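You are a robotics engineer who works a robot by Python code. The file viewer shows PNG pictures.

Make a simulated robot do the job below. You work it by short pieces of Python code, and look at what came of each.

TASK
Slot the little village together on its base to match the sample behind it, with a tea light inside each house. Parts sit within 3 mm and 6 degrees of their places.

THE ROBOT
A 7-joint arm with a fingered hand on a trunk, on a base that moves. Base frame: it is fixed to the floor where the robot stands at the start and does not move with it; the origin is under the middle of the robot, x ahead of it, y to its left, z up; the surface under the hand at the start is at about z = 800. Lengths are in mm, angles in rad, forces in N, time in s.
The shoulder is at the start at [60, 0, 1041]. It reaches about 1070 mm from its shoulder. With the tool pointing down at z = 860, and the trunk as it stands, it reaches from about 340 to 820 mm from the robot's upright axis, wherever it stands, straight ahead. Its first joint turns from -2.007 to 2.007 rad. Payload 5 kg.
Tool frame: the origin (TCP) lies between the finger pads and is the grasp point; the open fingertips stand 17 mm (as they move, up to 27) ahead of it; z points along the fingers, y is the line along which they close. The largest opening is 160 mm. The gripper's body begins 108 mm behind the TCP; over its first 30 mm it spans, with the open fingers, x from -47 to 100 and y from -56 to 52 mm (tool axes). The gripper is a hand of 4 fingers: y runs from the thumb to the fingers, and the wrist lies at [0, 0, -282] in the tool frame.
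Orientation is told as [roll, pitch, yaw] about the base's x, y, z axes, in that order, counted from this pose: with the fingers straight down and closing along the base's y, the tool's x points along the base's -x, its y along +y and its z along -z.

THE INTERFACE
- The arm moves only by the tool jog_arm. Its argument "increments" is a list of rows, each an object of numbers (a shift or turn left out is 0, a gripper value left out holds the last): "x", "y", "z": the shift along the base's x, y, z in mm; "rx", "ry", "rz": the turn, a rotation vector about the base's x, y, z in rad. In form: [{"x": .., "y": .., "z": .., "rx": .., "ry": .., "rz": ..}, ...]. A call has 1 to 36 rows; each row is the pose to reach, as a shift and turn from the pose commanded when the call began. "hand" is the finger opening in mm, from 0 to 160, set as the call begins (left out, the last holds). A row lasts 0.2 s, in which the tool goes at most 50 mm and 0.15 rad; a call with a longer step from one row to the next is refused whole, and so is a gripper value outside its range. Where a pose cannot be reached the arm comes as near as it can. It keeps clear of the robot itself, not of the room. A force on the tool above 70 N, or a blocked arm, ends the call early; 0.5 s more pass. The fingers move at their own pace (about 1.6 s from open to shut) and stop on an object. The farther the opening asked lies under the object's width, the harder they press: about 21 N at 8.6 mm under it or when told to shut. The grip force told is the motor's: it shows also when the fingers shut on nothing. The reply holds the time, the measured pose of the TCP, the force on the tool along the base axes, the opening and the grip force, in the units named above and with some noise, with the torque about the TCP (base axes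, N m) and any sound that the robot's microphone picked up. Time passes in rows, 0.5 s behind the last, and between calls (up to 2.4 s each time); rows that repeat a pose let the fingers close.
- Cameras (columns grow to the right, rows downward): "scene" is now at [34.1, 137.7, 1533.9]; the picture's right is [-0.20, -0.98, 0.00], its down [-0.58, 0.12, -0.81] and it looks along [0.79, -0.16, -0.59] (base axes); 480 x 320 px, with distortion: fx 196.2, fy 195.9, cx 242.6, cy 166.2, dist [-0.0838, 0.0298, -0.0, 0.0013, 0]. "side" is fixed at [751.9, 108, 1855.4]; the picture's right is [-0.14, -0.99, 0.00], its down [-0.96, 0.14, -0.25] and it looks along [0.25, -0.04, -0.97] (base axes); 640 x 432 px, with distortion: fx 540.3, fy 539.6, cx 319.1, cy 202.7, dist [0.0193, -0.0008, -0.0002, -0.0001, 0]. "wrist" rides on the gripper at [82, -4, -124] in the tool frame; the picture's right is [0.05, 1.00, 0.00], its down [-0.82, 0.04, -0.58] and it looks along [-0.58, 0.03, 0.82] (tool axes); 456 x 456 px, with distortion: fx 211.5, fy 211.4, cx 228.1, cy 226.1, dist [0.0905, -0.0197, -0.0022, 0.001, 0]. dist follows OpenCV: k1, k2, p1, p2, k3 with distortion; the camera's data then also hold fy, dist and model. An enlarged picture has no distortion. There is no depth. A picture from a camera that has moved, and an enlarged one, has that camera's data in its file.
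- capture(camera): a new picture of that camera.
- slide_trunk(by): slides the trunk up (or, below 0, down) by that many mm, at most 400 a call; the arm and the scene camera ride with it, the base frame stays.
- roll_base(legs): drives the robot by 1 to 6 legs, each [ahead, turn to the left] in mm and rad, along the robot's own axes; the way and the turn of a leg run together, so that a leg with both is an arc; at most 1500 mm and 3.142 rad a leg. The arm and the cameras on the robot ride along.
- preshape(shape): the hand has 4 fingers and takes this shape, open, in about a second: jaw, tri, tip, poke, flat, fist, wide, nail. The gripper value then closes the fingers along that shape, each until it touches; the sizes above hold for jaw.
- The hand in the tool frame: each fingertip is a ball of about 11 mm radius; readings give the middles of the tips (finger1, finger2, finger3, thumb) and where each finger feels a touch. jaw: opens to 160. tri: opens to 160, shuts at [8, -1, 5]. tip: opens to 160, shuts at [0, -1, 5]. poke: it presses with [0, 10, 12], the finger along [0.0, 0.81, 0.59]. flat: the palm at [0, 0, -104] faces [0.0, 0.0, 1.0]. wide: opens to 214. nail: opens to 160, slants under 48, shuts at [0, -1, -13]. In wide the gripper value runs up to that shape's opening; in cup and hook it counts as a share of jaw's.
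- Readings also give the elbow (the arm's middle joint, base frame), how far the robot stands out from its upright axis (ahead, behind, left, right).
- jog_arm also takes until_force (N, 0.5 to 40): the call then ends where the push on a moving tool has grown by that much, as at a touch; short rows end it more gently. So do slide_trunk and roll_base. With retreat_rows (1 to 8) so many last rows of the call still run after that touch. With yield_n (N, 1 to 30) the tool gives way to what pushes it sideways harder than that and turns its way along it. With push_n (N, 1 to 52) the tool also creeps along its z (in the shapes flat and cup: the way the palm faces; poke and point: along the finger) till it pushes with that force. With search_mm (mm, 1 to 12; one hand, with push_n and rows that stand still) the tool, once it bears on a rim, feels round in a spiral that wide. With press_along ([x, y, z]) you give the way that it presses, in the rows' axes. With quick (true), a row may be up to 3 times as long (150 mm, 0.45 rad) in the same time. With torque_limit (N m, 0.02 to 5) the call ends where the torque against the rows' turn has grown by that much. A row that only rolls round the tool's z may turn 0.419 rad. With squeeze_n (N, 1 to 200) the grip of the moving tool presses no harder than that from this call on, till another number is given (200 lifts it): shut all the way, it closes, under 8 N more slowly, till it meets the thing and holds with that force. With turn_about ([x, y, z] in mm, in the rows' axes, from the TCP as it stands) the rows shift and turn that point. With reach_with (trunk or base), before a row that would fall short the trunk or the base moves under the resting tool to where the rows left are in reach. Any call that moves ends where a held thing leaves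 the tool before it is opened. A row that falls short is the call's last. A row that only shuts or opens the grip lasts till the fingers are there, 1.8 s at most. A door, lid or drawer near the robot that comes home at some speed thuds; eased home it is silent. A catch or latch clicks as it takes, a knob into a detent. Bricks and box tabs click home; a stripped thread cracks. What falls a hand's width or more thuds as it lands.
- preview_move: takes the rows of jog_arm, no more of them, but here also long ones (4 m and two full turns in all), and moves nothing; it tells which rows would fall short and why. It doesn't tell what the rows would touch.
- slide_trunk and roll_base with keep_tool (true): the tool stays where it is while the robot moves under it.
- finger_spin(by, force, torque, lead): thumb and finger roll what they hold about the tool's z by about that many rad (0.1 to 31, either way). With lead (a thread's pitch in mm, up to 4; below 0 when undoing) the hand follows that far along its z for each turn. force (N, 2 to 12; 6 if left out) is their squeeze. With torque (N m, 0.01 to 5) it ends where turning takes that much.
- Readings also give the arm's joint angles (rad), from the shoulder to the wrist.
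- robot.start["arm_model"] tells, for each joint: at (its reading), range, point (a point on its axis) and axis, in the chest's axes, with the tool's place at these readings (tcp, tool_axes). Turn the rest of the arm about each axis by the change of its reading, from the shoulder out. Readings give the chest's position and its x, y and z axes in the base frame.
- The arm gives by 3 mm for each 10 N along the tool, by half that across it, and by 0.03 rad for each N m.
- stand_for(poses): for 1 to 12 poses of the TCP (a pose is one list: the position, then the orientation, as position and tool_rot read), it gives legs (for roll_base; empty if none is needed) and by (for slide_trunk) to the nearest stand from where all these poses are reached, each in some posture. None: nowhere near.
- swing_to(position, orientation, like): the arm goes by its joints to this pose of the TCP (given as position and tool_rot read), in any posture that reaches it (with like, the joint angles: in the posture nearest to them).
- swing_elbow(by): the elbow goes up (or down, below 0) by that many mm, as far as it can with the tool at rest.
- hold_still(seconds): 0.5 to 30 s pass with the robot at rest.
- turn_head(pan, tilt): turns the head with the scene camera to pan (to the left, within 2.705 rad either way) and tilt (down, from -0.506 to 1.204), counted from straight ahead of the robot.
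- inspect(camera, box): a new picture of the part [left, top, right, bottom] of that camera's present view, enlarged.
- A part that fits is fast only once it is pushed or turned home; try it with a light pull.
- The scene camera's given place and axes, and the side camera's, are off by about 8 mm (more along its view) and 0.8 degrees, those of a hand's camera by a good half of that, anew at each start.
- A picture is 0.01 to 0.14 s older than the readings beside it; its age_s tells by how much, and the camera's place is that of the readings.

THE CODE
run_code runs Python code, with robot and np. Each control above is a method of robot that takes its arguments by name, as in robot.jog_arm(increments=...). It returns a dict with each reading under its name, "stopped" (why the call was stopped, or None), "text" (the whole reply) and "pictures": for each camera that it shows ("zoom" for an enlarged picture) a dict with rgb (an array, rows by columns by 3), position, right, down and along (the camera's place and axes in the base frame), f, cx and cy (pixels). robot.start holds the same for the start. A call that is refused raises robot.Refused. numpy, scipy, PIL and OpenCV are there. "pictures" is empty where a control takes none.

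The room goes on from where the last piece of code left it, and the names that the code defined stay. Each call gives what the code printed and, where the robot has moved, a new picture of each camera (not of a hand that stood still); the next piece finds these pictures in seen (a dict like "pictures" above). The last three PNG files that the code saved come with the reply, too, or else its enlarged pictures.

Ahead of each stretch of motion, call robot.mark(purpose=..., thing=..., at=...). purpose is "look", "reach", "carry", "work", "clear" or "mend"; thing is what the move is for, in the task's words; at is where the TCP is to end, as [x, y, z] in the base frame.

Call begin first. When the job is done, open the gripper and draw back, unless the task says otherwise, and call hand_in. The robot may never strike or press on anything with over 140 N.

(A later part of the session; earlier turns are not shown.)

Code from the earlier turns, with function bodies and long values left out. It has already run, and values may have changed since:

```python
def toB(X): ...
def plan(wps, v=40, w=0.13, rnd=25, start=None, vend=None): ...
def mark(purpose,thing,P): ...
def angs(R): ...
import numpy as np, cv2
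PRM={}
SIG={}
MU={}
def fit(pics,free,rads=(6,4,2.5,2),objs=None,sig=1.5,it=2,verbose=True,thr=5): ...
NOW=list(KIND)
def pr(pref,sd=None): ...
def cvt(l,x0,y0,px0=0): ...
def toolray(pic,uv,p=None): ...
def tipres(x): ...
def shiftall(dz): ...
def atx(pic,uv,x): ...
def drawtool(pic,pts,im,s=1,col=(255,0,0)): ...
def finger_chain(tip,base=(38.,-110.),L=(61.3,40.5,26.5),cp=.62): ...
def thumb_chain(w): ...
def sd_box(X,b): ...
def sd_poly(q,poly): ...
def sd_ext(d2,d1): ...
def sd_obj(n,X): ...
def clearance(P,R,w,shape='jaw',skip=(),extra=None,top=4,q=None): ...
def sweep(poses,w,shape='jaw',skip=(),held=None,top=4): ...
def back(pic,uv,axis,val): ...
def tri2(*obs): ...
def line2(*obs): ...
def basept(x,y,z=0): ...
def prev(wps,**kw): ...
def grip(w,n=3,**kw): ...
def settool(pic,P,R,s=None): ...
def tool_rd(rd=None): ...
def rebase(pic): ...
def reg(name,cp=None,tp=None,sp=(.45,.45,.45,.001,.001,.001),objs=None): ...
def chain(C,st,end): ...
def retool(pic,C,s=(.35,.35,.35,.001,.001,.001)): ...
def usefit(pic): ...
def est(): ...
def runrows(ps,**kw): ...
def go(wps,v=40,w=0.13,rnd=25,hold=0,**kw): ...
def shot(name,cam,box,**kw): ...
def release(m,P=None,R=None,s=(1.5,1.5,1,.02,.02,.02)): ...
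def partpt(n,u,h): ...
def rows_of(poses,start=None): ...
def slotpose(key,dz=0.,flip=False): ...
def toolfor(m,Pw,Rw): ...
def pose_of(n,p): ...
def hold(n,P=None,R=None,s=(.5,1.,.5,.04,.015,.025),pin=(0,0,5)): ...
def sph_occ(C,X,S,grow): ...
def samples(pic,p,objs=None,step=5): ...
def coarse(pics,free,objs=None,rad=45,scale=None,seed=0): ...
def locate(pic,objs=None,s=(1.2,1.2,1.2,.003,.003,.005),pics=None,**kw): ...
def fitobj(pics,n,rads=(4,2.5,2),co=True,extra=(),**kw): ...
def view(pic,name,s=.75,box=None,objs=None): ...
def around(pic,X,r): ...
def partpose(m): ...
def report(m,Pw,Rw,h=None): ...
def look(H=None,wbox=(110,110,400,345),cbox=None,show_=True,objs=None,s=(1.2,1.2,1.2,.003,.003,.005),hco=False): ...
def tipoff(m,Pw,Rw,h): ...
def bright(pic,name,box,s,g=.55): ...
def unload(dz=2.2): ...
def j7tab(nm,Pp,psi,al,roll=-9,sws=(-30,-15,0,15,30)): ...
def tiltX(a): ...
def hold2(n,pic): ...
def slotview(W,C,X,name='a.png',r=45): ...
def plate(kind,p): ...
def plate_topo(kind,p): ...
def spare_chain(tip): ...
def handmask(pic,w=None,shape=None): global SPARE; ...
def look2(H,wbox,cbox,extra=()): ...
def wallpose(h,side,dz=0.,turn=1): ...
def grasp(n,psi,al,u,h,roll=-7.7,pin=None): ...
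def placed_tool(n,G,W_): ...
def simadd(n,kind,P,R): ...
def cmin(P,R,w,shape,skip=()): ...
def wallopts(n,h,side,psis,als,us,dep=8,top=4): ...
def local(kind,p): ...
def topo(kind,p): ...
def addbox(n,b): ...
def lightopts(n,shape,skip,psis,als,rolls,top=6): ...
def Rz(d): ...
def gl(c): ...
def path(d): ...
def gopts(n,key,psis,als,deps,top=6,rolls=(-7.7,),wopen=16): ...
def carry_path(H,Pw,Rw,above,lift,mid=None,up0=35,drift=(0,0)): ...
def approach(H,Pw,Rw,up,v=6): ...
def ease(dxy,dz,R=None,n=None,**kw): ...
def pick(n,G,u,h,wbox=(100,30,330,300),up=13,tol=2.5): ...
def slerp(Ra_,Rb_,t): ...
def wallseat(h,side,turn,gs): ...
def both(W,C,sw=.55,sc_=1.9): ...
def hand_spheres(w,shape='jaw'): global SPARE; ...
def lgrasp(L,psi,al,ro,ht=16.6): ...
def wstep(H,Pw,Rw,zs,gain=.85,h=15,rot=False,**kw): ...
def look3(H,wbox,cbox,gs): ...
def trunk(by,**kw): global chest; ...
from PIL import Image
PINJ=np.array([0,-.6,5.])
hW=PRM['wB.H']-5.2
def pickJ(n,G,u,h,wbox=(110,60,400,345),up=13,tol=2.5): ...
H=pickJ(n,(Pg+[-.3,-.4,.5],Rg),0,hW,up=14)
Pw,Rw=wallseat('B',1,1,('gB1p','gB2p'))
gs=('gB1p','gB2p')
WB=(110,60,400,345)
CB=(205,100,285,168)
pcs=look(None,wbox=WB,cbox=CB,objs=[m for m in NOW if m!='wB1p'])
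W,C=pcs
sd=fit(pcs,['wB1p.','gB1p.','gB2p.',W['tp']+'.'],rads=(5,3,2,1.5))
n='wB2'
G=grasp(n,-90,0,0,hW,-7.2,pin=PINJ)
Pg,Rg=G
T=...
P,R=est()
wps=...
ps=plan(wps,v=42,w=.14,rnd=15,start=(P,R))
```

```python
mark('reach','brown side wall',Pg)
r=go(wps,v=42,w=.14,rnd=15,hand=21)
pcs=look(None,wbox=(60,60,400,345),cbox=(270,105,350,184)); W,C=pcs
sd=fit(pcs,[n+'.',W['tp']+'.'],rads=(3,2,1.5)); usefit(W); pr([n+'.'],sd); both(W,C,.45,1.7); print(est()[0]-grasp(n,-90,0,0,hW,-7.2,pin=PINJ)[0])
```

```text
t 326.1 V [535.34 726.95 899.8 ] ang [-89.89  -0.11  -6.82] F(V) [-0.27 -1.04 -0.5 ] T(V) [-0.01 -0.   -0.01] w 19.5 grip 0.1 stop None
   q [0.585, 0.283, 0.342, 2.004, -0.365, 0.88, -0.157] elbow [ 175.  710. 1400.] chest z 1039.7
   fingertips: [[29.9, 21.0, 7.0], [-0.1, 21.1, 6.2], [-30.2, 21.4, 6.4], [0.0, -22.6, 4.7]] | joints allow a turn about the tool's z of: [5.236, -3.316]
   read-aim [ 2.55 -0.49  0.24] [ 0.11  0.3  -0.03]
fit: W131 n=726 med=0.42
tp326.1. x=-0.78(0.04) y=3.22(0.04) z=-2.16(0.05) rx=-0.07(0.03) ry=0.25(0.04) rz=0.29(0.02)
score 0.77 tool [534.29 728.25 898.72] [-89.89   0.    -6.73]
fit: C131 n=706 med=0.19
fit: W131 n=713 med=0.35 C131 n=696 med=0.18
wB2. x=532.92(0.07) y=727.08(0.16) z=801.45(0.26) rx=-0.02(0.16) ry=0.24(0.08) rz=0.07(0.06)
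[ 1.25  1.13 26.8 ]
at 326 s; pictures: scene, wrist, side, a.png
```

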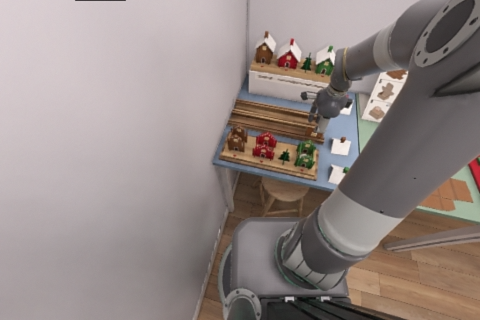

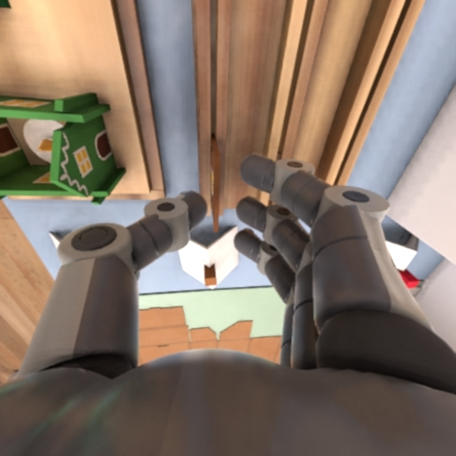

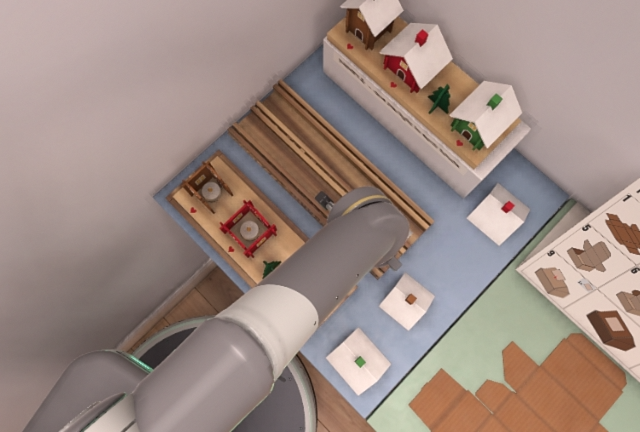

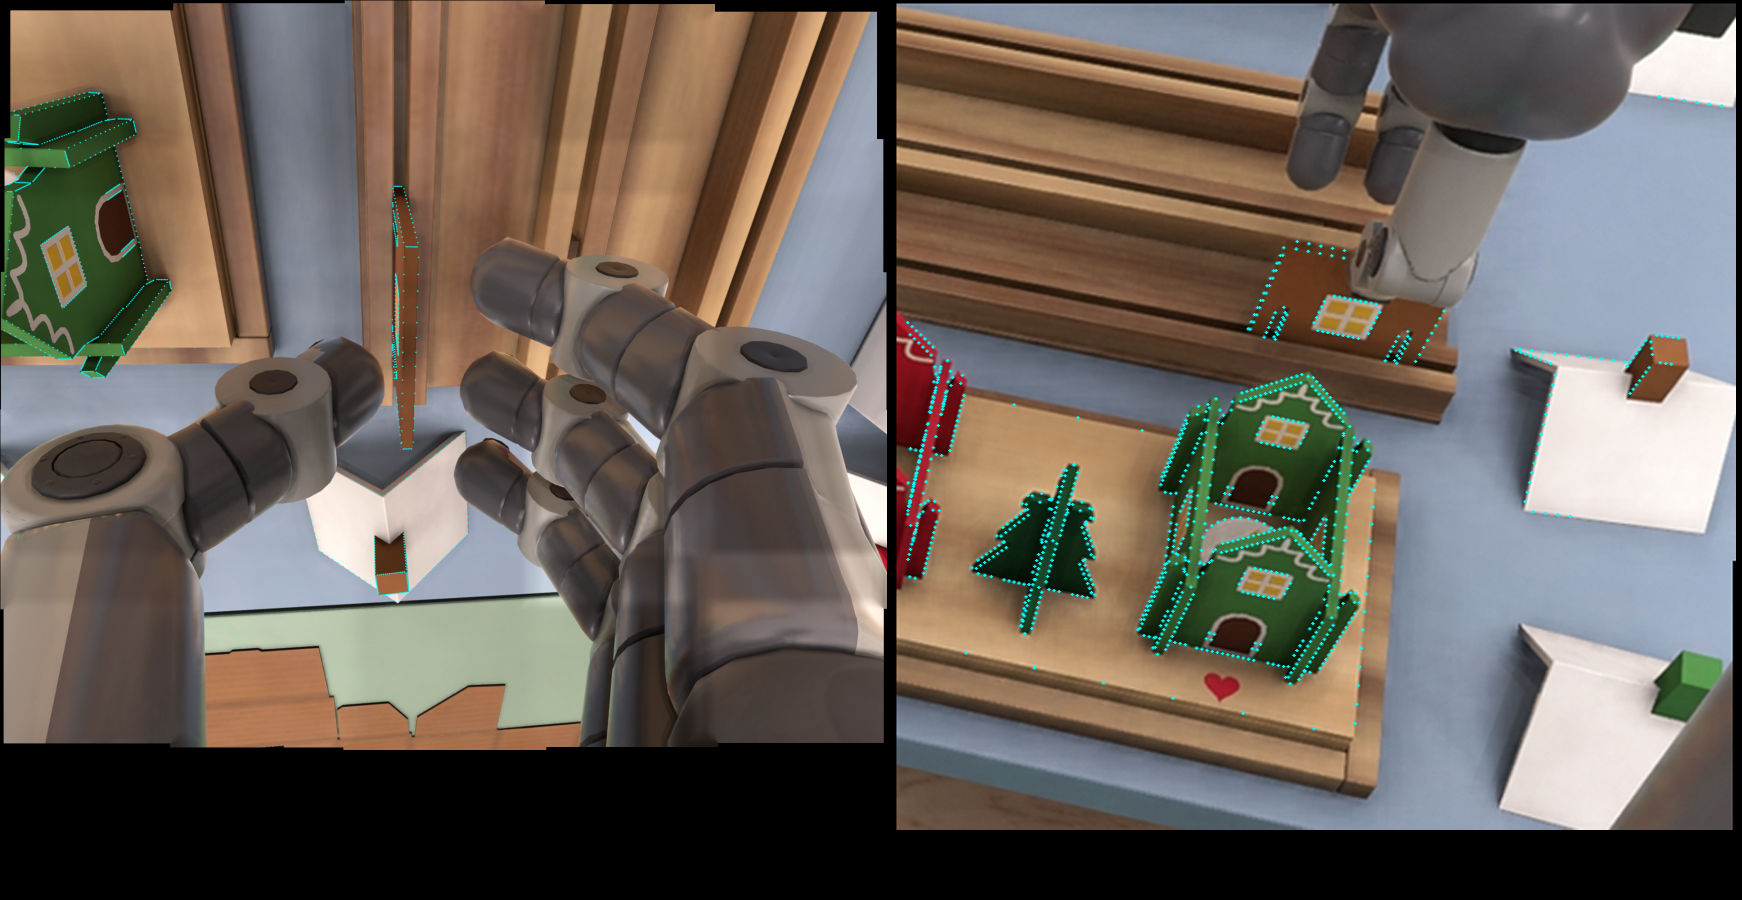

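```python
G=grasp(n,-90,0,0,hW,-7.0,pin=PINJ); Pg,Rg=G
H=pickJ(n,(Pg+[0,0,.3],Rg),0,hW,wbox=(60,60,400,345),up=14)
```

```text
t 327.3 V [533.56 724.54 871.8 ] ang [-89.95  -0.11  -6.76] F(V) [ 0.12 -0.34  0.3 ] T(V) [0.   0.   0.02] w 19.5 grip 0.0 stop None
   q [0.576, 0.323, 0.326, 2.032, -0.365, 0.801, -0.122] elbow [ 189.  704. 1394.] chest z 1039.7
   fingertips: [[29.9, 21.0, 7.0], [-0.1, 21.1, 6.2], [-30.2, 21.4, 6.4], [0.0, -22.6, 4.7]] | joints allow a turn about the tool's z of: [5.236, -3.316]
   read-aim [ 0.75 -3.15 -0.59] [ 0.06 -0.03 -0.04]
fit: W132 n=643 med=0.36
tp327.3. x=-1.21(0.03) y=0.98(0.03) z=-2.77(0.06) rx=-0.18(0.03) ry=0.44(0.04) rz=0.28(0.02)
score 0.77 tool [532.64 724.88 871.61] [-89.91   0.14  -6.63]
pinch error [-0.57 -2.24 -0.36]
t 328.6 V [534.11 726.63 872.  ] ang [-90.01  -0.    -6.82] F(V) [-0.77  1.32  0.4 ] T(V) [-0.01  0.04 -0.06] w 0.1 grip 20.8 stop None
   q [0.572, 0.325, 0.328, 2.03, -0.367, 0.801, -0.117] elbow [ 186.  706. 1394.] chest z 1039.6
   mean force: [0.01, 0.13, 0.31] | fingertips: [[30.0, 10.2, 7.9], [0.0, 11.0, 5.5], [-29.9, 10.6, 5.7], [-0.2, -12.7, 4.2]] | touch: [[29.2, 0.6, 5.3], [0.1, 2.4, 5.6], [-29.8, 1.8, 4.9], [0.0, -3.3, 6.1]] | joints allow a turn about the tool's z of: [5.236, -3.316]
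   read-aim [ 1.55 -0.3  -0.25] [ 0.14 -0.21 -0.02]
fit: W133 n=440 med=0.32
tp328.6. x=-0.98(0.04) y=1.42(0.04) z=-3.12(0.07) rx=-0.23(0.03) ry=0.51(0.05) rz=0.28(0.02)
score 0.81 tool [533.32 727.11 871.51] [-89.91   0.2   -6.56]
fit: W133 n=122 med=0.31
score 0.80 wB2h. x=-0.14(0.14) y=0.46(0.04) z=0.32(0.24) rx=0.26(0.09) ry=0.01(0.13) rz=0.03(0.09)
[ 0.12 -0.   -0.76] [ 0.2  -0.12 -0.26]
at 329 s; pictures: scene, wrist, side, a.png
```

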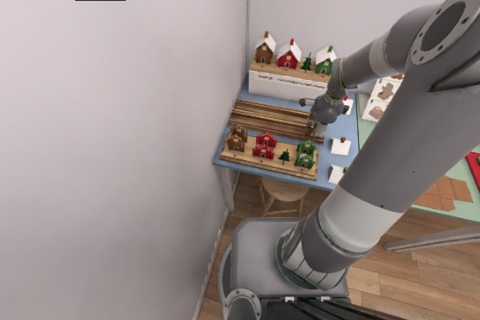

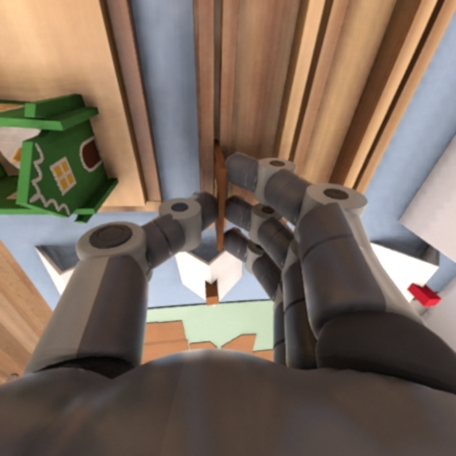

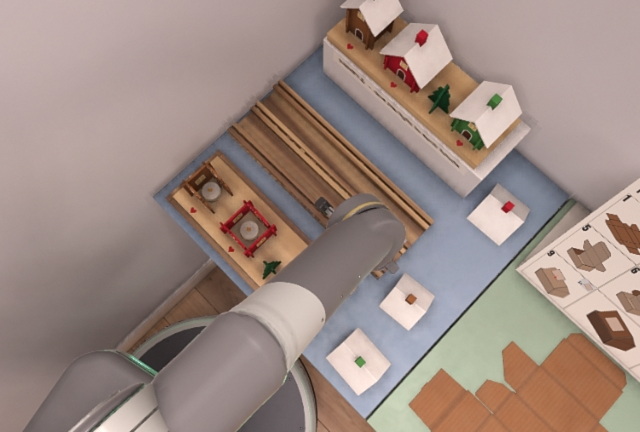

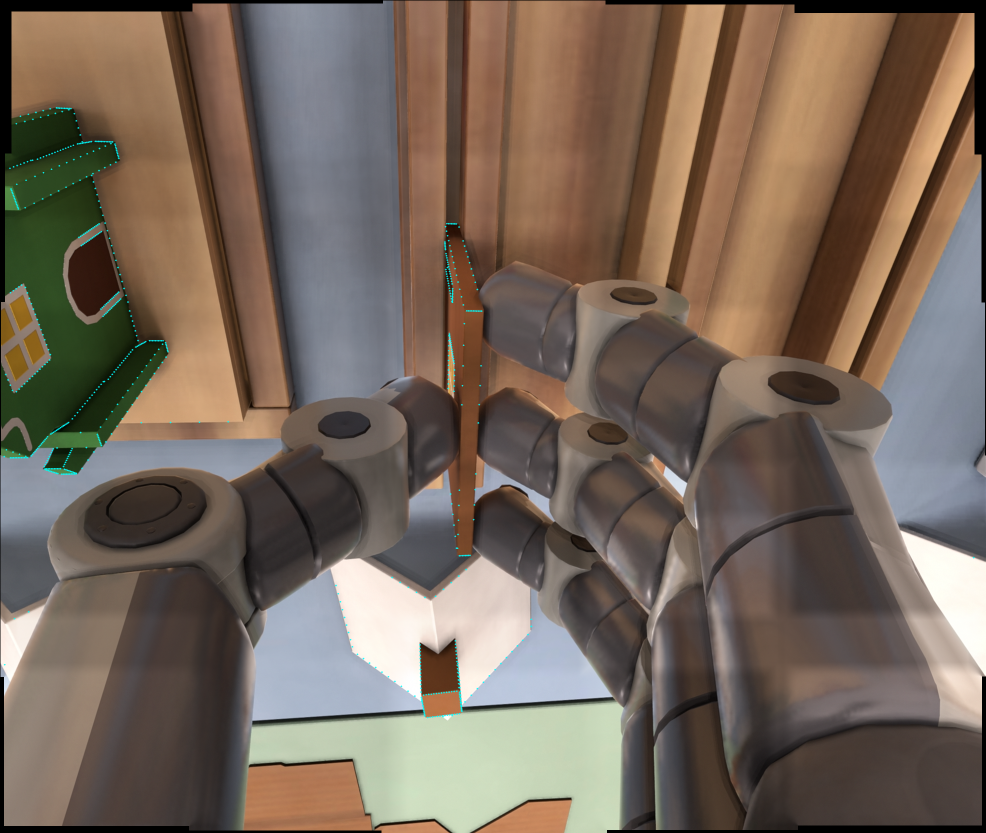

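```python
Pw,Rw=wallseat('B',-1,-1,('gB1p','gB2p')); print(Pw)
P,R=est()
Pt,Rt=toolfor(H,Pw+[0,-1,92],Rw); print(Pt,angs(Rt))
wps=[(P+[0,0,50],R),(np.r_[P[0]-6,P[1]+70,985],slerp(R,Rt,.35)),(np.r_[Pt[0]+55,Pt[1]-55,1016],slerp(R,Rt,.92)),(Pt+[10,-10,28],Rt),(Pt+[0,0,14],Rt),(Pt,Rt)]
ps=[(P+[0,0,6],R)]+plan(wps,v=40,w=.13,rnd=12,start=(P+[0,0,6],R))
print(len(ps)); print(sweep(ps[2:],2,'jaw',skip=(),held=H,top=6))
prev(wps+[(Pt-[0,0,78],Rt)])
```

```text
from gables [-0.01  0.01  0.29]
[ 406.64 1001.18  820.14]
[ 406.78 1000.58  982.47] [-179.78    0.19   -7.06]
18
[(8.5, 'gB1p', 'extra', 15), (9.0, 'gB2p', 'extra', 15), (30.3, 'wall', 'wrist', 15), (32.3, 'gR1p', 'extra', 10), (35.5, 'rail1', 'extra', 0), (49.5, 'rackfloor', 'extra', 0)]
every row is in reach
at 329 s; pictures: scene, wrist, side
```

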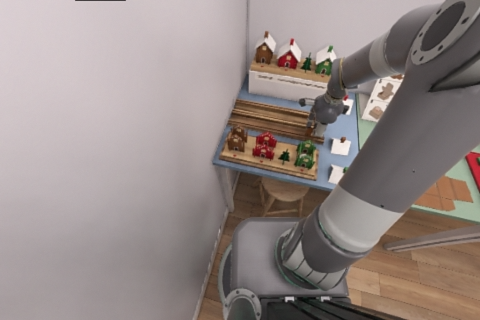

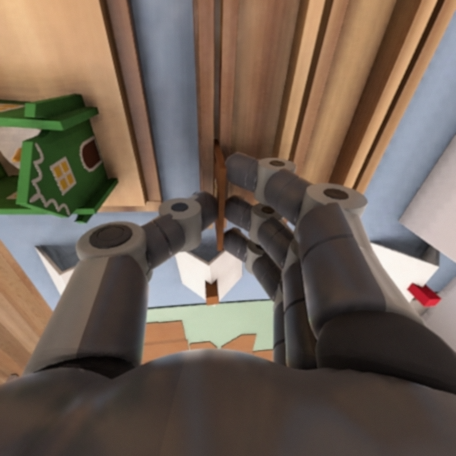

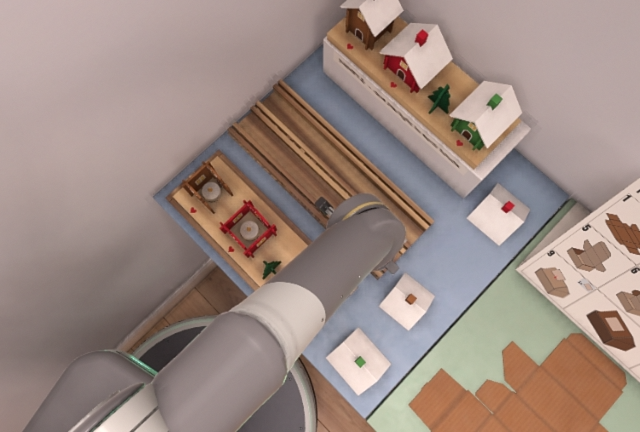

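```python
P,R=est(); Wc=P+R@np.array([0,0,-282.])
def rings(cam,box,name):
    z=robot.inspect(camera=cam,box=box)['pictures']['zoom']; im=z['rgb'].copy()
    d=toB(Wc)-np.array(z['position']); dep=d@np.array(z['along']); u=z['cx']+z['f']*(d@np.array(z['right']))/dep; v=z['cy']+z['f']*(d@np.array(z['down']))/dep
    for rr in(50,60,70,80): cv2.circle(im,(int(u),int(v)),int(z['f']*rr/dep),(0,255,255),1)
    cv2.circle(im,(int(u),int(v)),3,(255,0,0),-1); Image.fromarray(im).save(name); print(im.shape,dep)
rings('side',[280,140,460,300],'a.png'); rings('scene',[290,20,400,130],'b.png')
```

```text
(435, 640, 3) 716.6400452737427
(320, 480, 3) 546.1045472729423
at 329 s; pictures: a.png, b.png
```

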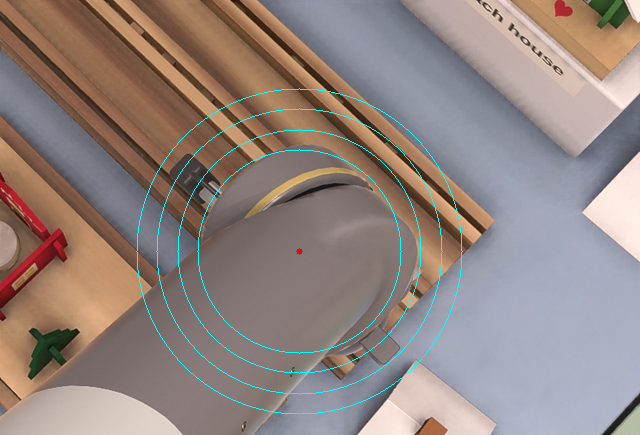

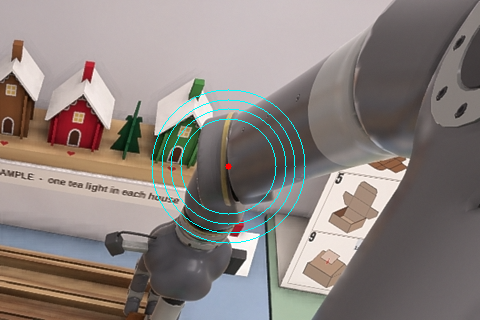

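```python
mark('carry','brown side wall',toolfor(H,Pw+[0,0,17],Rw)[0])
r=runrows(ps)
for k_ in ('x','y','z','rx','ry','rz'): SIG[H+'.'+k_]=dict(x=.7,y=1.5,z=.8,rx=.05,ry=.02,rz=.04)[k_]
WB=(60,60,400,345)
W,C=look3(H,WB,CB,gs); report(H,Pw,Rw,0); report(H,Pw,Rw,36); both(W,C,.45,1.8)
```

```text
t 332.7 V [ 406.05 1000.25  984.8 ] ang [-179.8    -0.11   -7.45] F(V) [ 0.18 -0.26 -0.3 ] T(V) [-0.03 -0.   -0.02] w 0.1 grip 20.6 stop None
   q [-0.07, 0.187, 0.393, 1.888, -0.579, 1.382, 1.957] elbow [ 134.  792. 1415.] chest z 1039.7
   fingertips: [[30.0, 10.2, 7.9], [0.0, 11.0, 5.5], [-29.9, 10.6, 5.7], [-0.7, -10.8, 4.7]] | touch: [[29.5, 2.1, 6.6], [0.2, 2.7, 4.7], [-30.1, 2.7, 4.8], [0.1, -1.6, 4.6]] | joints allow a turn about the tool's z of: [1.047, -5.236]
   read-aim [-0.02 -0.26  1.9 ] [-0.38 -0.31  0.05]
fit: W134 n=1119 med=0.34
tp332.7. x=-2.70(0.08) y=3.51(0.07) z=-1.17(0.10) rx=0.16(0.03) ry=-0.00(0.03) rz=0.43(0.01)
score 0.69 tool [ 405.06 1002.67  984.41] [-179.62   -0.05   -7.4 ]
fit: W134 n=1576 med=0.28 C134 n=722 med=0.24
wB2h. x=0.08 y=1.52 z=-0.43 rx=0.38 ry=-0.15 rz=-0.76
gB1p. x=381.55 y=1026.01 z=820.39 rx=0.04 ry=-0.04 rz=0.41
gB2p. x=431.73 y=1026.73 z=820.46 rx=0.06 ry=-0.02 rz=0.16
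offset at h=0.0 (part axes: across, along, up) [ 0.11 -1.5  94.82] angles (in-plane, tilt, yaw) [-0.02 -0.24  0.92]
offset at h=36.0 (part axes: across, along, up) [-0.04 -1.49 94.82] angles (in-plane, tilt, yaw) [-0.02 -0.24  0.92]
at 333 s; pictures: scene, wrist, side, a.png
```

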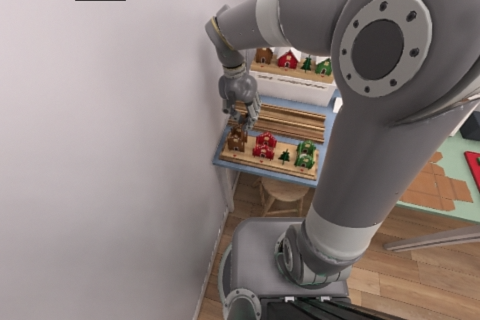

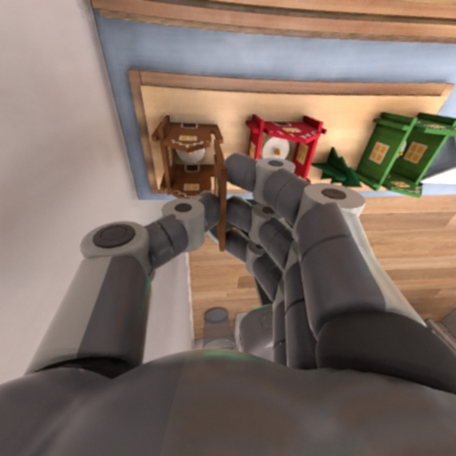

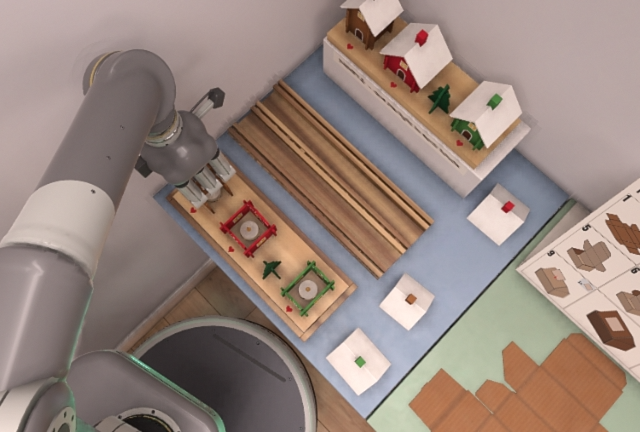

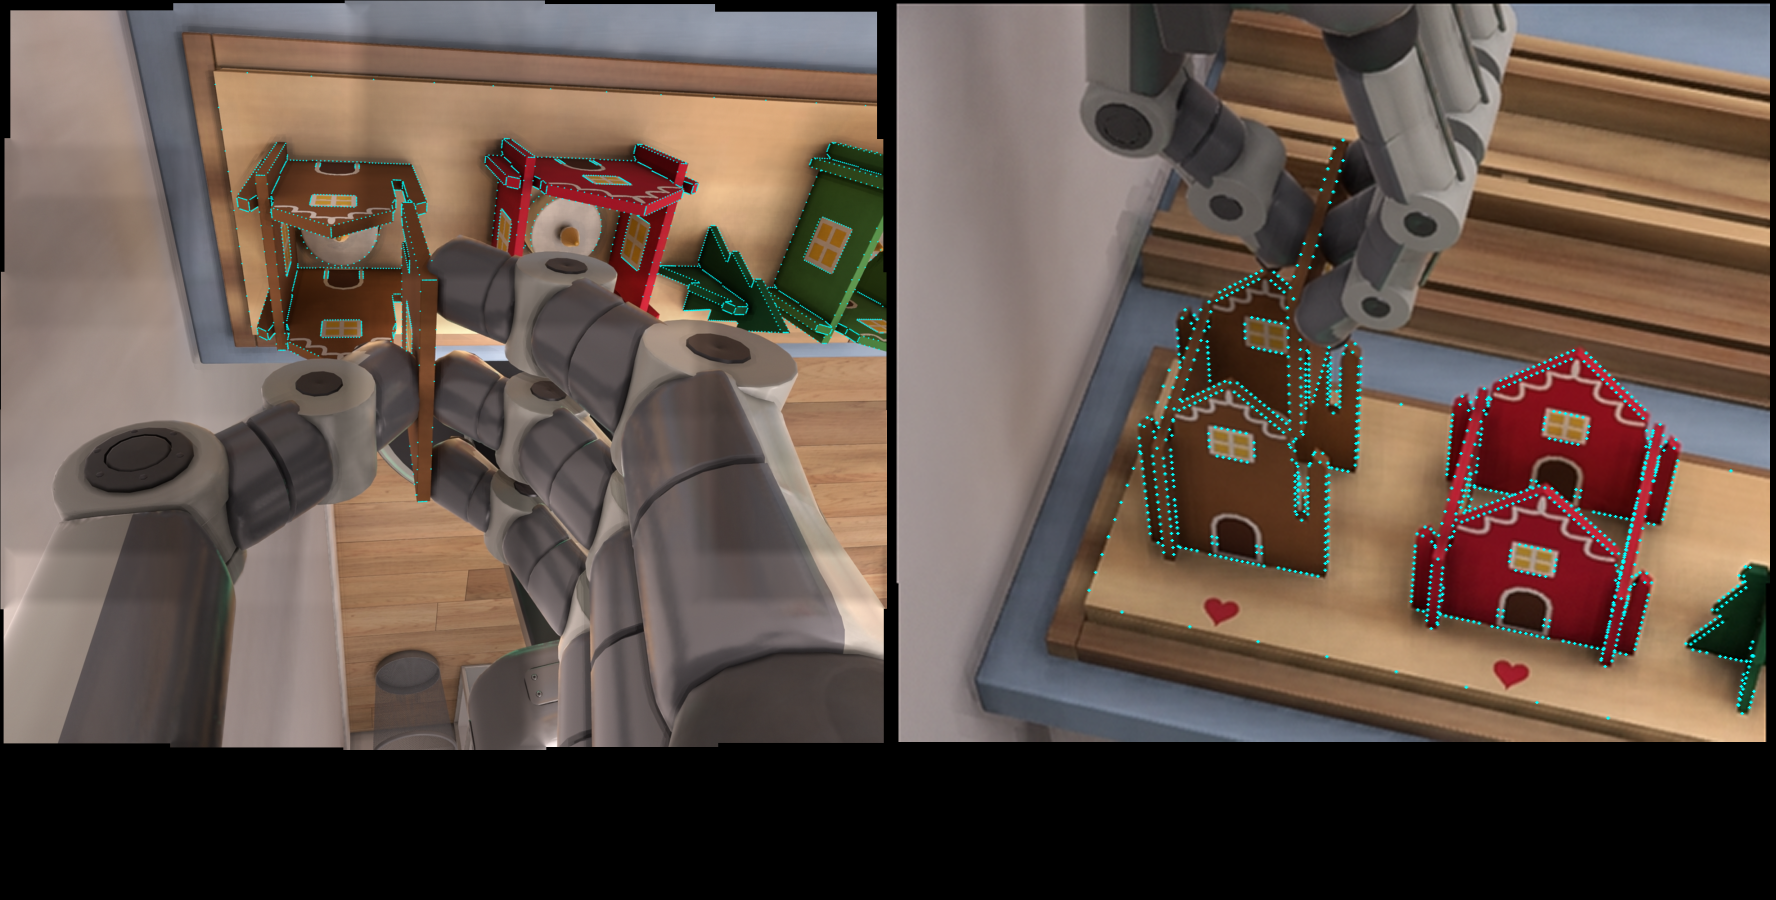

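```python
r=wstep(H,Pw,Rw,(85,72,59,49,44),gain=.7,h=20,rot=True,until_force=4)
W,C=look3(H,WB,CB,gs); report(H,Pw,Rw,0); report(H,Pw,Rw,36); both(W,C,.45,1.8)
```

```text
t 335.2 V [408.39 999.89 934.5 ] ang [179.4   -0.17  -7.51] F(V) [ 1.08 -0.05  0.8 ] T(V) [-0.   -0.02 -0.02] w 0.1 grip 20.8 stop None
   q [-0.037, 0.255, 0.433, 1.951, -0.579, 1.241, 2.07] elbow [ 158.  798. 1405.] chest z 1039.3
   fingertips: [[30.0, 10.2, 7.9], [0.0, 11.0, 5.5], [-29.3, 10.5, 6.4], [-0.7, -10.8, 4.7]] | touch: [[30.2, 2.1, 6.7], [-0.4, 2.3, 4.3], [-29.5, 2.2, 4.8], [-0.7, -1.6, 5.8]] | joints allow a turn about the tool's z of: [1.047, -5.411]
   read-aim [ 2.54 -2.88 -0.01] [-0.29 -0.06 -0.05]
fit: W135 n=772 med=0.38
tp335.2. x=-3.09(0.06) y=3.37(0.05) z=-1.34(0.09) rx=-0.06(0.03) ry=0.02(0.03) rz=0.54(0.01)
score 0.69 tool [ 405.72 1002.41  933.43] [179.57  -0.05  -7.38]
fit: W135 n=1027 med=0.33 C135 n=617 med=0.25
wB2h. x=0.17 y=1.59 z=-0.38 rx=0.07 ry=-0.92 rz=0.25
gB1p. x=381.38 y=1025.92 z=820.55 rx=0.02 ry=-0.05 rz=0.32
gB2p. x=431.52 y=1026.57 z=820.20 rx=-0.01 ry=-0.07 rz=-0.18
offset at h=0.0 (part axes: across, along, up) [ 0.83 -1.5  43.75] angles (in-plane, tilt, yaw) [-0.66 -0.53 -0.99]
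offset at h=36.0 (part axes: across, along, up) [ 0.5  -1.09 43.75] angles (in-plane, tilt, yaw) [-0.66 -0.53 -0.99]
at 335 s; pictures: scene, wrist, side, a.png
```

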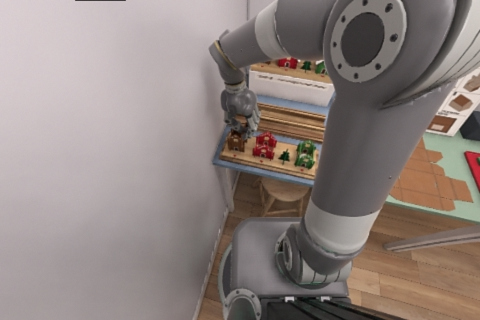

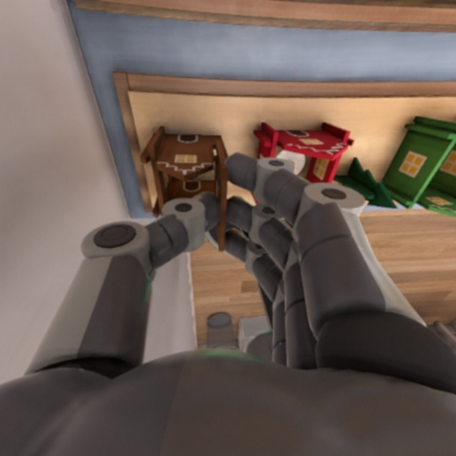

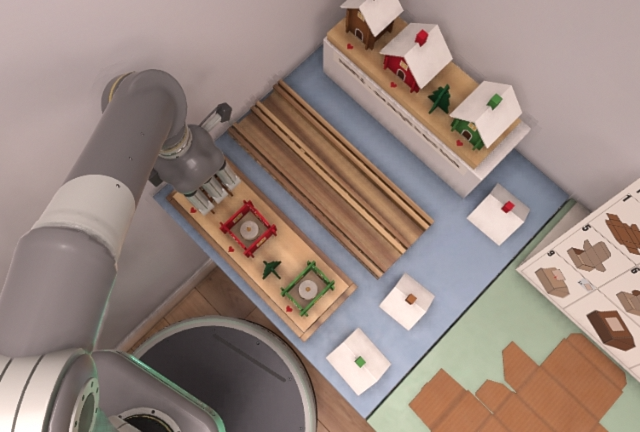

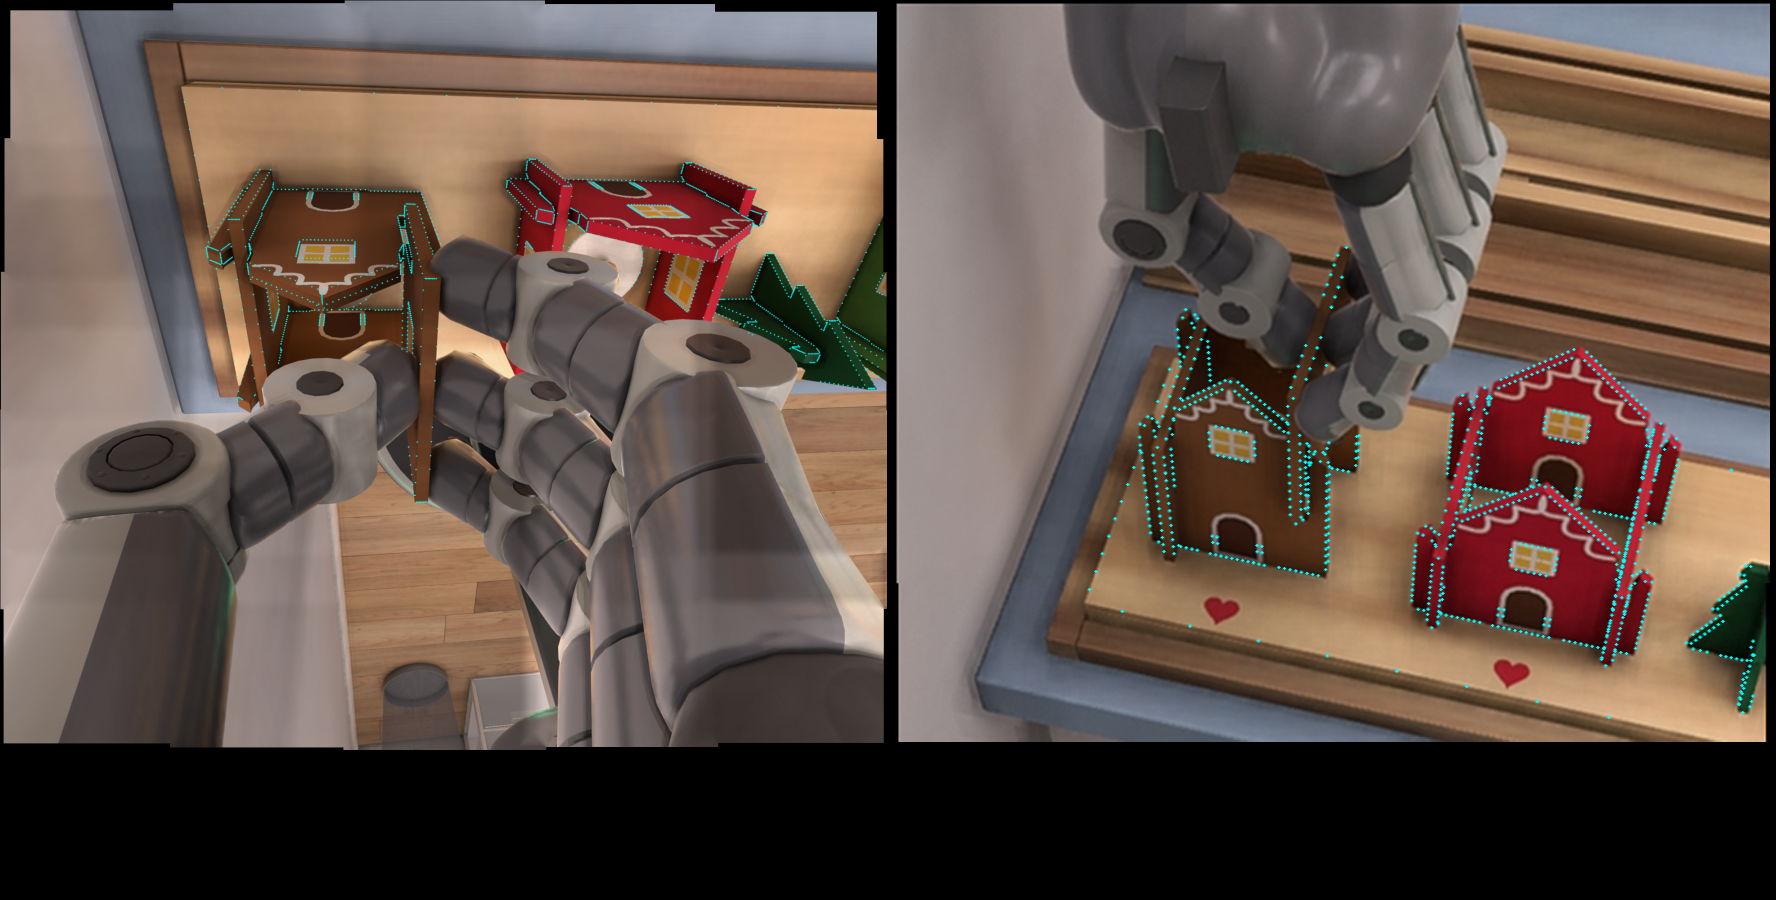

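```python
sd=fit([W,C],[W['tp']+'.',H+'.','gB1p.','gB2p.','wB1p.'],rads=(2.5,2,1.5)); usefit(W); pr([H+'.','gB1p.','gB2p.'],sd); report(H,Pw,Rw,0); report(H,Pw,Rw,36)
def gam(pc,g=.55):
    q=dict(pc); q['rgb']=(255*(pc['rgb']/255.)**g).astype(np.uint8); return q
a=view(gam(W),None,2.4,around(W,Pw+[18,0,75],190)); b=view(gam(C),None,7,around(C,Pw+[-20,0,65],65))
Image.fromarray(np.hstack([cv2.copyMakeBorder(x,0,max(0,912-x.shape[0]),0,6,0)[:912] for x in(a,b)])).save('a.png')
```

```text
fit: W135 n=1068 med=0.29 C135 n=626 med=0.23
wB2h. x=0.23(0.16) y=1.58(0.04) z=-0.48(0.28) rx=0.07(0.07) ry=-0.85(0.20) rz=0.26(0.08)
gB1p. x=381.36(0.16) y=1025.83(0.09) z=820.47(0.20) rx=0.03(0.13) ry=-0.05(0.21) rz=0.32(0.29)
gB2p. x=431.51(0.09) y=1026.48(0.08) z=820.22(0.26) rx=0.02(0.07) ry=-0.06(0.08) rz=-0.18(0.14)
offset at h=0.0 (part axes: across, along, up) [ 0.9  -1.42 43.71] angles (in-plane, tilt, yaw) [-0.58 -0.52 -0.99]
offset at h=36.0 (part axes: across, along, up) [ 0.58 -1.05 43.7 ] angles (in-plane, tilt, yaw) [-0.58 -0.52 -0.99]
at 335 s; pictures: a.png
```

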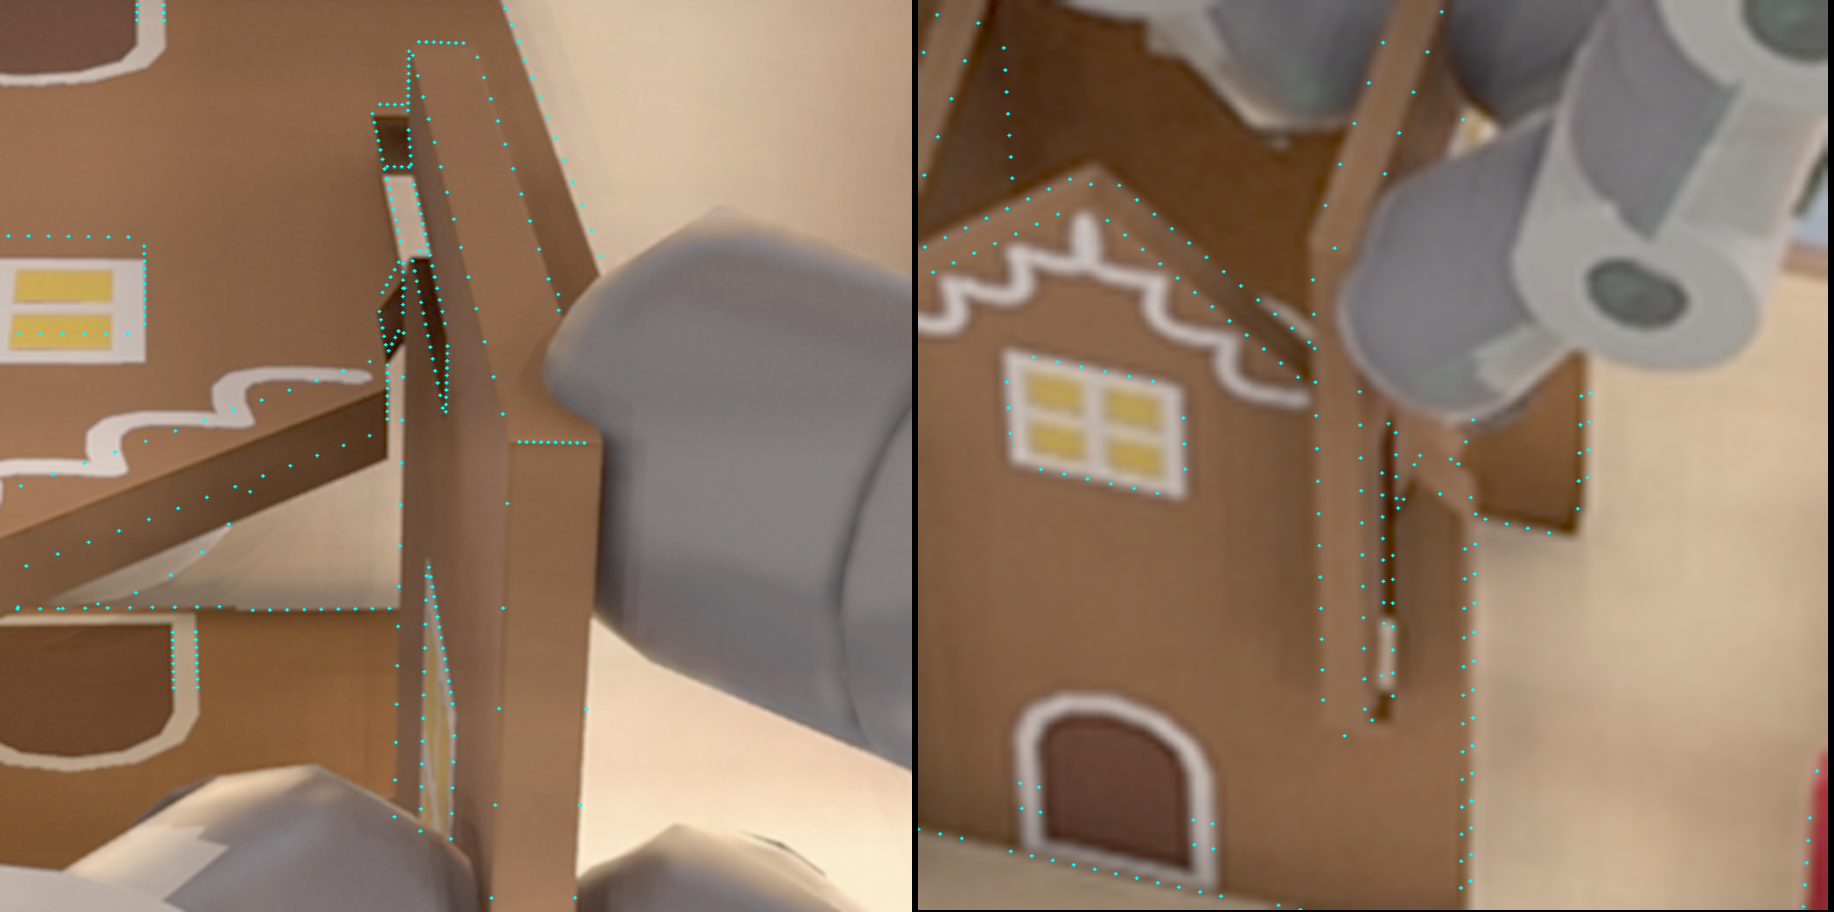

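```python
keep={k_:PRM[k_] for k_ in PRM if k_.split('.')[0] in('gB1p','gB2p','wB1p')}
print({k_:(round(MU[k_],3),SIG[k_]) for k_ in keep})
for g_ in gs: SIG[g_+'.ry']=.03; SIG[g_+'.rz']=.02; SIG[g_+'.z']=.6; SIG[g_+'.rx']=.01
PRM['gB2p.ry']=-.018
for rads in((8,6,4,3),(2.5,2,1.5)):
    sd=fit([W,C],[W['tp']+'.',H+'.','gB1p.','gB2p.','wB1p.'],rads=rads); pr([H+'.','gB1p.','gB2p.','wB1p.'],sd)
usefit(W); report(H,Pw,Rw,0); report(H,Pw,Rw,36)
a=view(gam(W),None,1.4,around(W,Pw+[10,20,75],330)); b=view(gam(C),None,4,around(C,Pw+[-10,20,65],112))
Image.fromarray(np.hstack([cv2.copyMakeBorder(x,0,max(0,912-x.shape[0]),0,6,0)[:912] for x in(a,b)])).save('a.png')
```

```text
{'gB2p.x': (431.751, 0.5), 'gB2p.y': (1026.253, 0.5), 'gB2p.z': (820.635, 0.7), 'gB2p.rx': (0.002, 0.01), 'gB2p.ry': (0.004, 0.03), 'gB2p.rz': (0.006, 0.01), 'gB1p.x': (381.3, 0.5), 'gB1p.y': (1025.982, 0.5), 'gB1p.z': (820.334, 0.5), 'gB1p.rx': (-0.003, 0.01), 'gB1p.ry': (-0.002, 0.03), 'gB1p.rz': (0.004, 0.01), 'wB1p.x': (406.419, 0.6), 'wB1p.y': (1051.42, 0.6), 'wB1p.z': (820.14, 6), 'wB1p.rx': (0.0, 0.015), 'wB1p.ry': (-0.0, 0.015), 'wB1p.rz': (1.574, 0.01)}
fit: W135 n=1230 med=0.30 C135 n=641 med=0.26
wB2h. x=0.19(0.15) y=1.59(0.04) z=-0.43(0.27) rx=0.06(0.07) ry=-0.91(0.20) rz=0.26(0.08)
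gB1p. x=381.37(0.16) y=1025.82(0.09) z=820.45(0.21) rx=0.02(0.13) ry=-0.06(0.21) rz=0.30(0.30)
gB2p. x=431.61(0.07) y=1026.47(0.07) z=820.53(0.17) rx=0.05(0.06) ry=-1.20(0.06) rz=-0.23(0.08)
wB1p. x=406.15(0.18) y=1051.17(0.10) z=820.19(0.64) rx=0.03(0.16) ry=-0.12(0.10) rz=90.30(0.11)
fit: W135 n=1183 med=0.26 C135 n=626 med=0.23
wB2h. x=0.23(0.16) y=1.58(0.04) z=-0.49(0.28) rx=0.07(0.07) ry=-0.84(0.20) rz=0.26(0.08)
gB1p. x=381.35(0.17) y=1025.83(0.09) z=820.47(0.21) rx=0.03(0.13) ry=-0.02(0.22) rz=0.37(0.32)
gB2p. x=431.61(0.07) y=1026.47(0.07) z=820.54(0.18) rx=0.05(0.06) ry=-1.21(0.06) rz=-0.21(0.08)
wB1p. x=406.15(0.18) y=1051.18(0.10) z=820.16(0.65) rx=0.02(0.17) ry=-0.12(0.11) rz=90.30(0.11)
offset at h=0.0 (part axes: across, along, up) [ 0.9  -1.41 43.71] angles (in-plane, tilt, yaw) [-0.58 -0.53 -0.99]
offset at h=36.0 (part axes: across, along, up) [ 0.58 -1.04 43.7 ] angles (in-plane, tilt, yaw) [-0.58 -0.53 -0.99]
at 335 s; pictures: a.png
```

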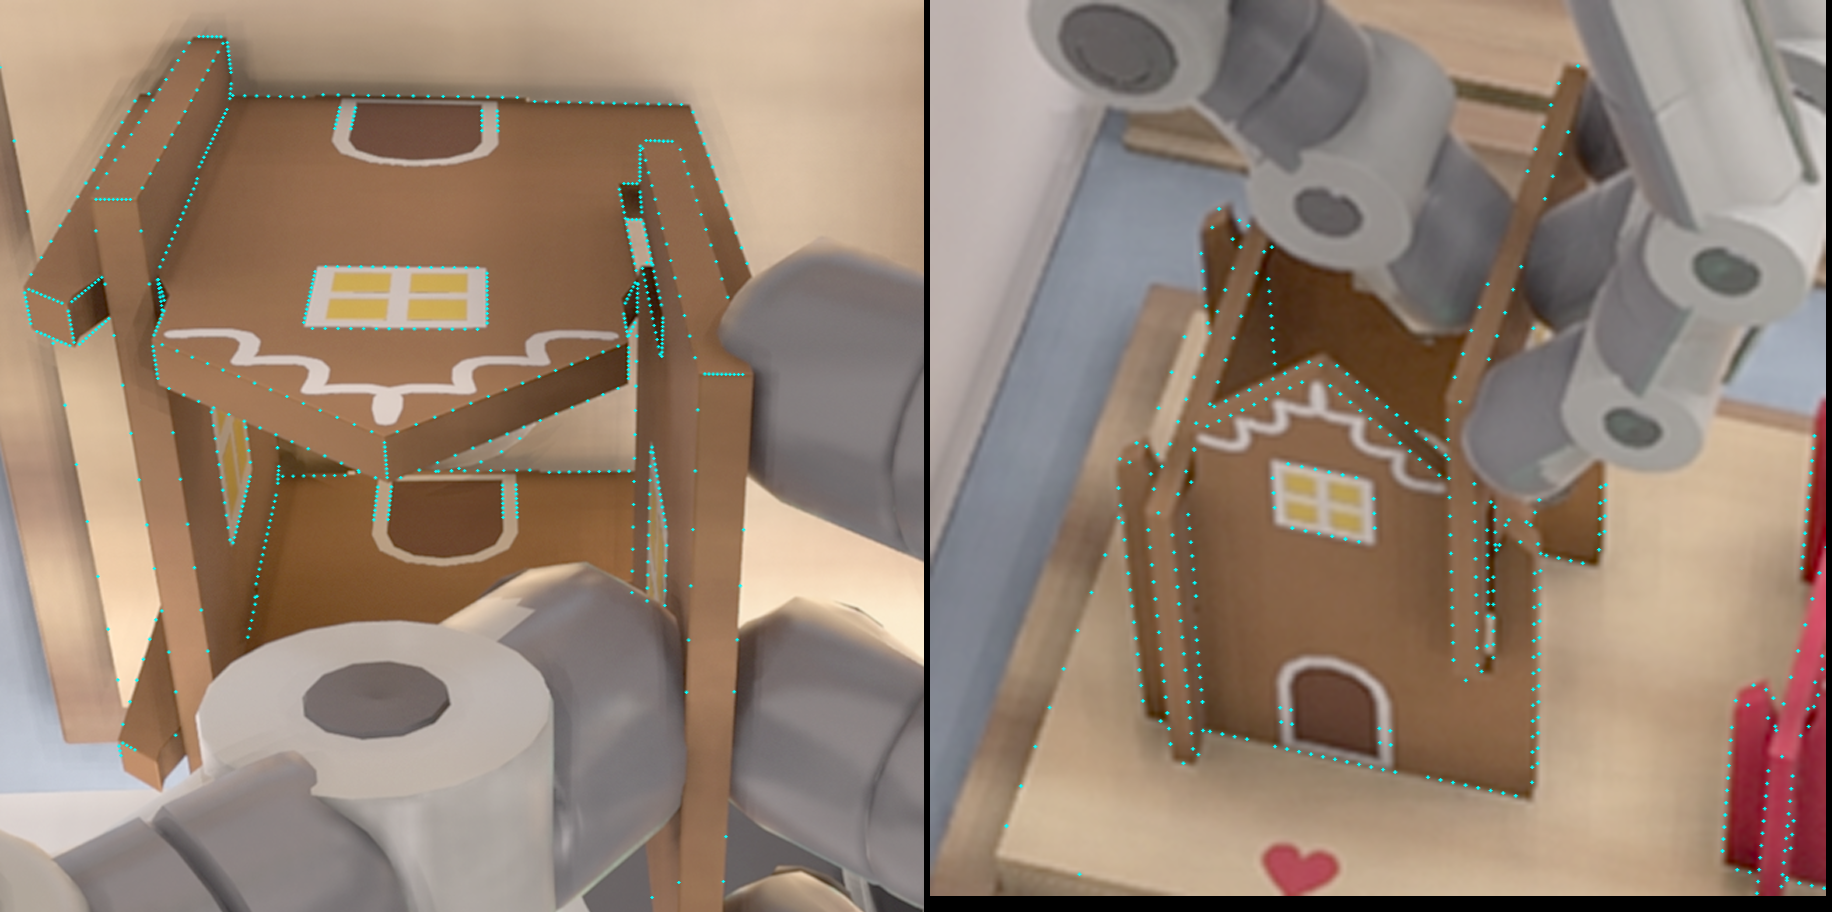

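```python
r=wstep(H,Pw,Rw,(41,38,34,31),gain=.9,h=20,until_force=3.5)
PRM['gB2p.ry']=-.005
W,C=look3(H,WB,CB,gs); report(H,Pw,Rw,0); report(H,Pw,Rw,36)
a=view(gam(W),None,1.4,around(W,Pw+[10,20,75],330)); b=view(gam(C),None,4,around(C,Pw+[-10,20,65],112))
Image.fromarray(np.hstack([cv2.copyMakeBorder(x,0,max(0,912-x.shape[0]),0,6,0)[:912] for x in(a,b)])).save('a.png')
```

```text
t 336.6 V [ 410.15 1000.58  919.8 ] ang [179.4   -0.17  -7.51] F(V) [1.   0.51 0.7 ] T(V) [ 0.01  0.02 -0.02] w 0.1 grip 21.0 stop None
   q [-0.044, 0.276, 0.428, 1.962, -0.581, 1.208, 2.093] elbow [ 165.  803. 1403.] chest z 1039.3
   fingertips: [[30.0, 10.2, 7.9], [0.0, 11.0, 5.5], [-29.3, 10.5, 6.4], [-0.7, -10.8, 4.7]] | touch: [[30.2, 1.6, 6.2], [0.5, 2.1, 5.3], [-29.4, 2.2, 5.1], [-0.2, -1.4, 5.7]] | joints allow a turn about the tool's z of: [0.873, -5.411]
   read-aim [ 2.96 -2.69 -0.83] [-0.12 -0.04 -0.12]
fit: W136 n=745 med=0.38
tp336.6. x=-2.82(0.05) y=3.21(0.04) z=-2.08(0.06) rx=-0.03(0.03) ry=0.02(0.03) rz=0.57(0.01)
score 0.75 tool [ 407.07 1002.9   919.98] [179.59  -0.04  -7.35]
fit: W136 n=1117 med=0.31 C136 n=606 med=0.24
wB2h. x=0.30 y=1.52 z=-0.53 rx=0.00 ry=-0.88 rz=-0.09
gB1p. x=381.51 y=1026.26 z=820.49 rx=0.10 ry=-0.11 rz=0.08
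gB2p. x=431.56 y=1026.32 z=820.57 rx=0.10 ry=-0.14 rz=0.04
offset at h=0.0 (part axes: across, along, up) [ 0.26 -0.03 30.5 ] angles (in-plane, tilt, yaw) [-0.67 -0.55 -0.62]
offset at h=36.0 (part axes: across, along, up) [-0.09  0.39 30.49] angles (in-plane, tilt, yaw) [-0.67 -0.55 -0.62]
at 337 s; pictures: scene, wrist, side, a.png
```

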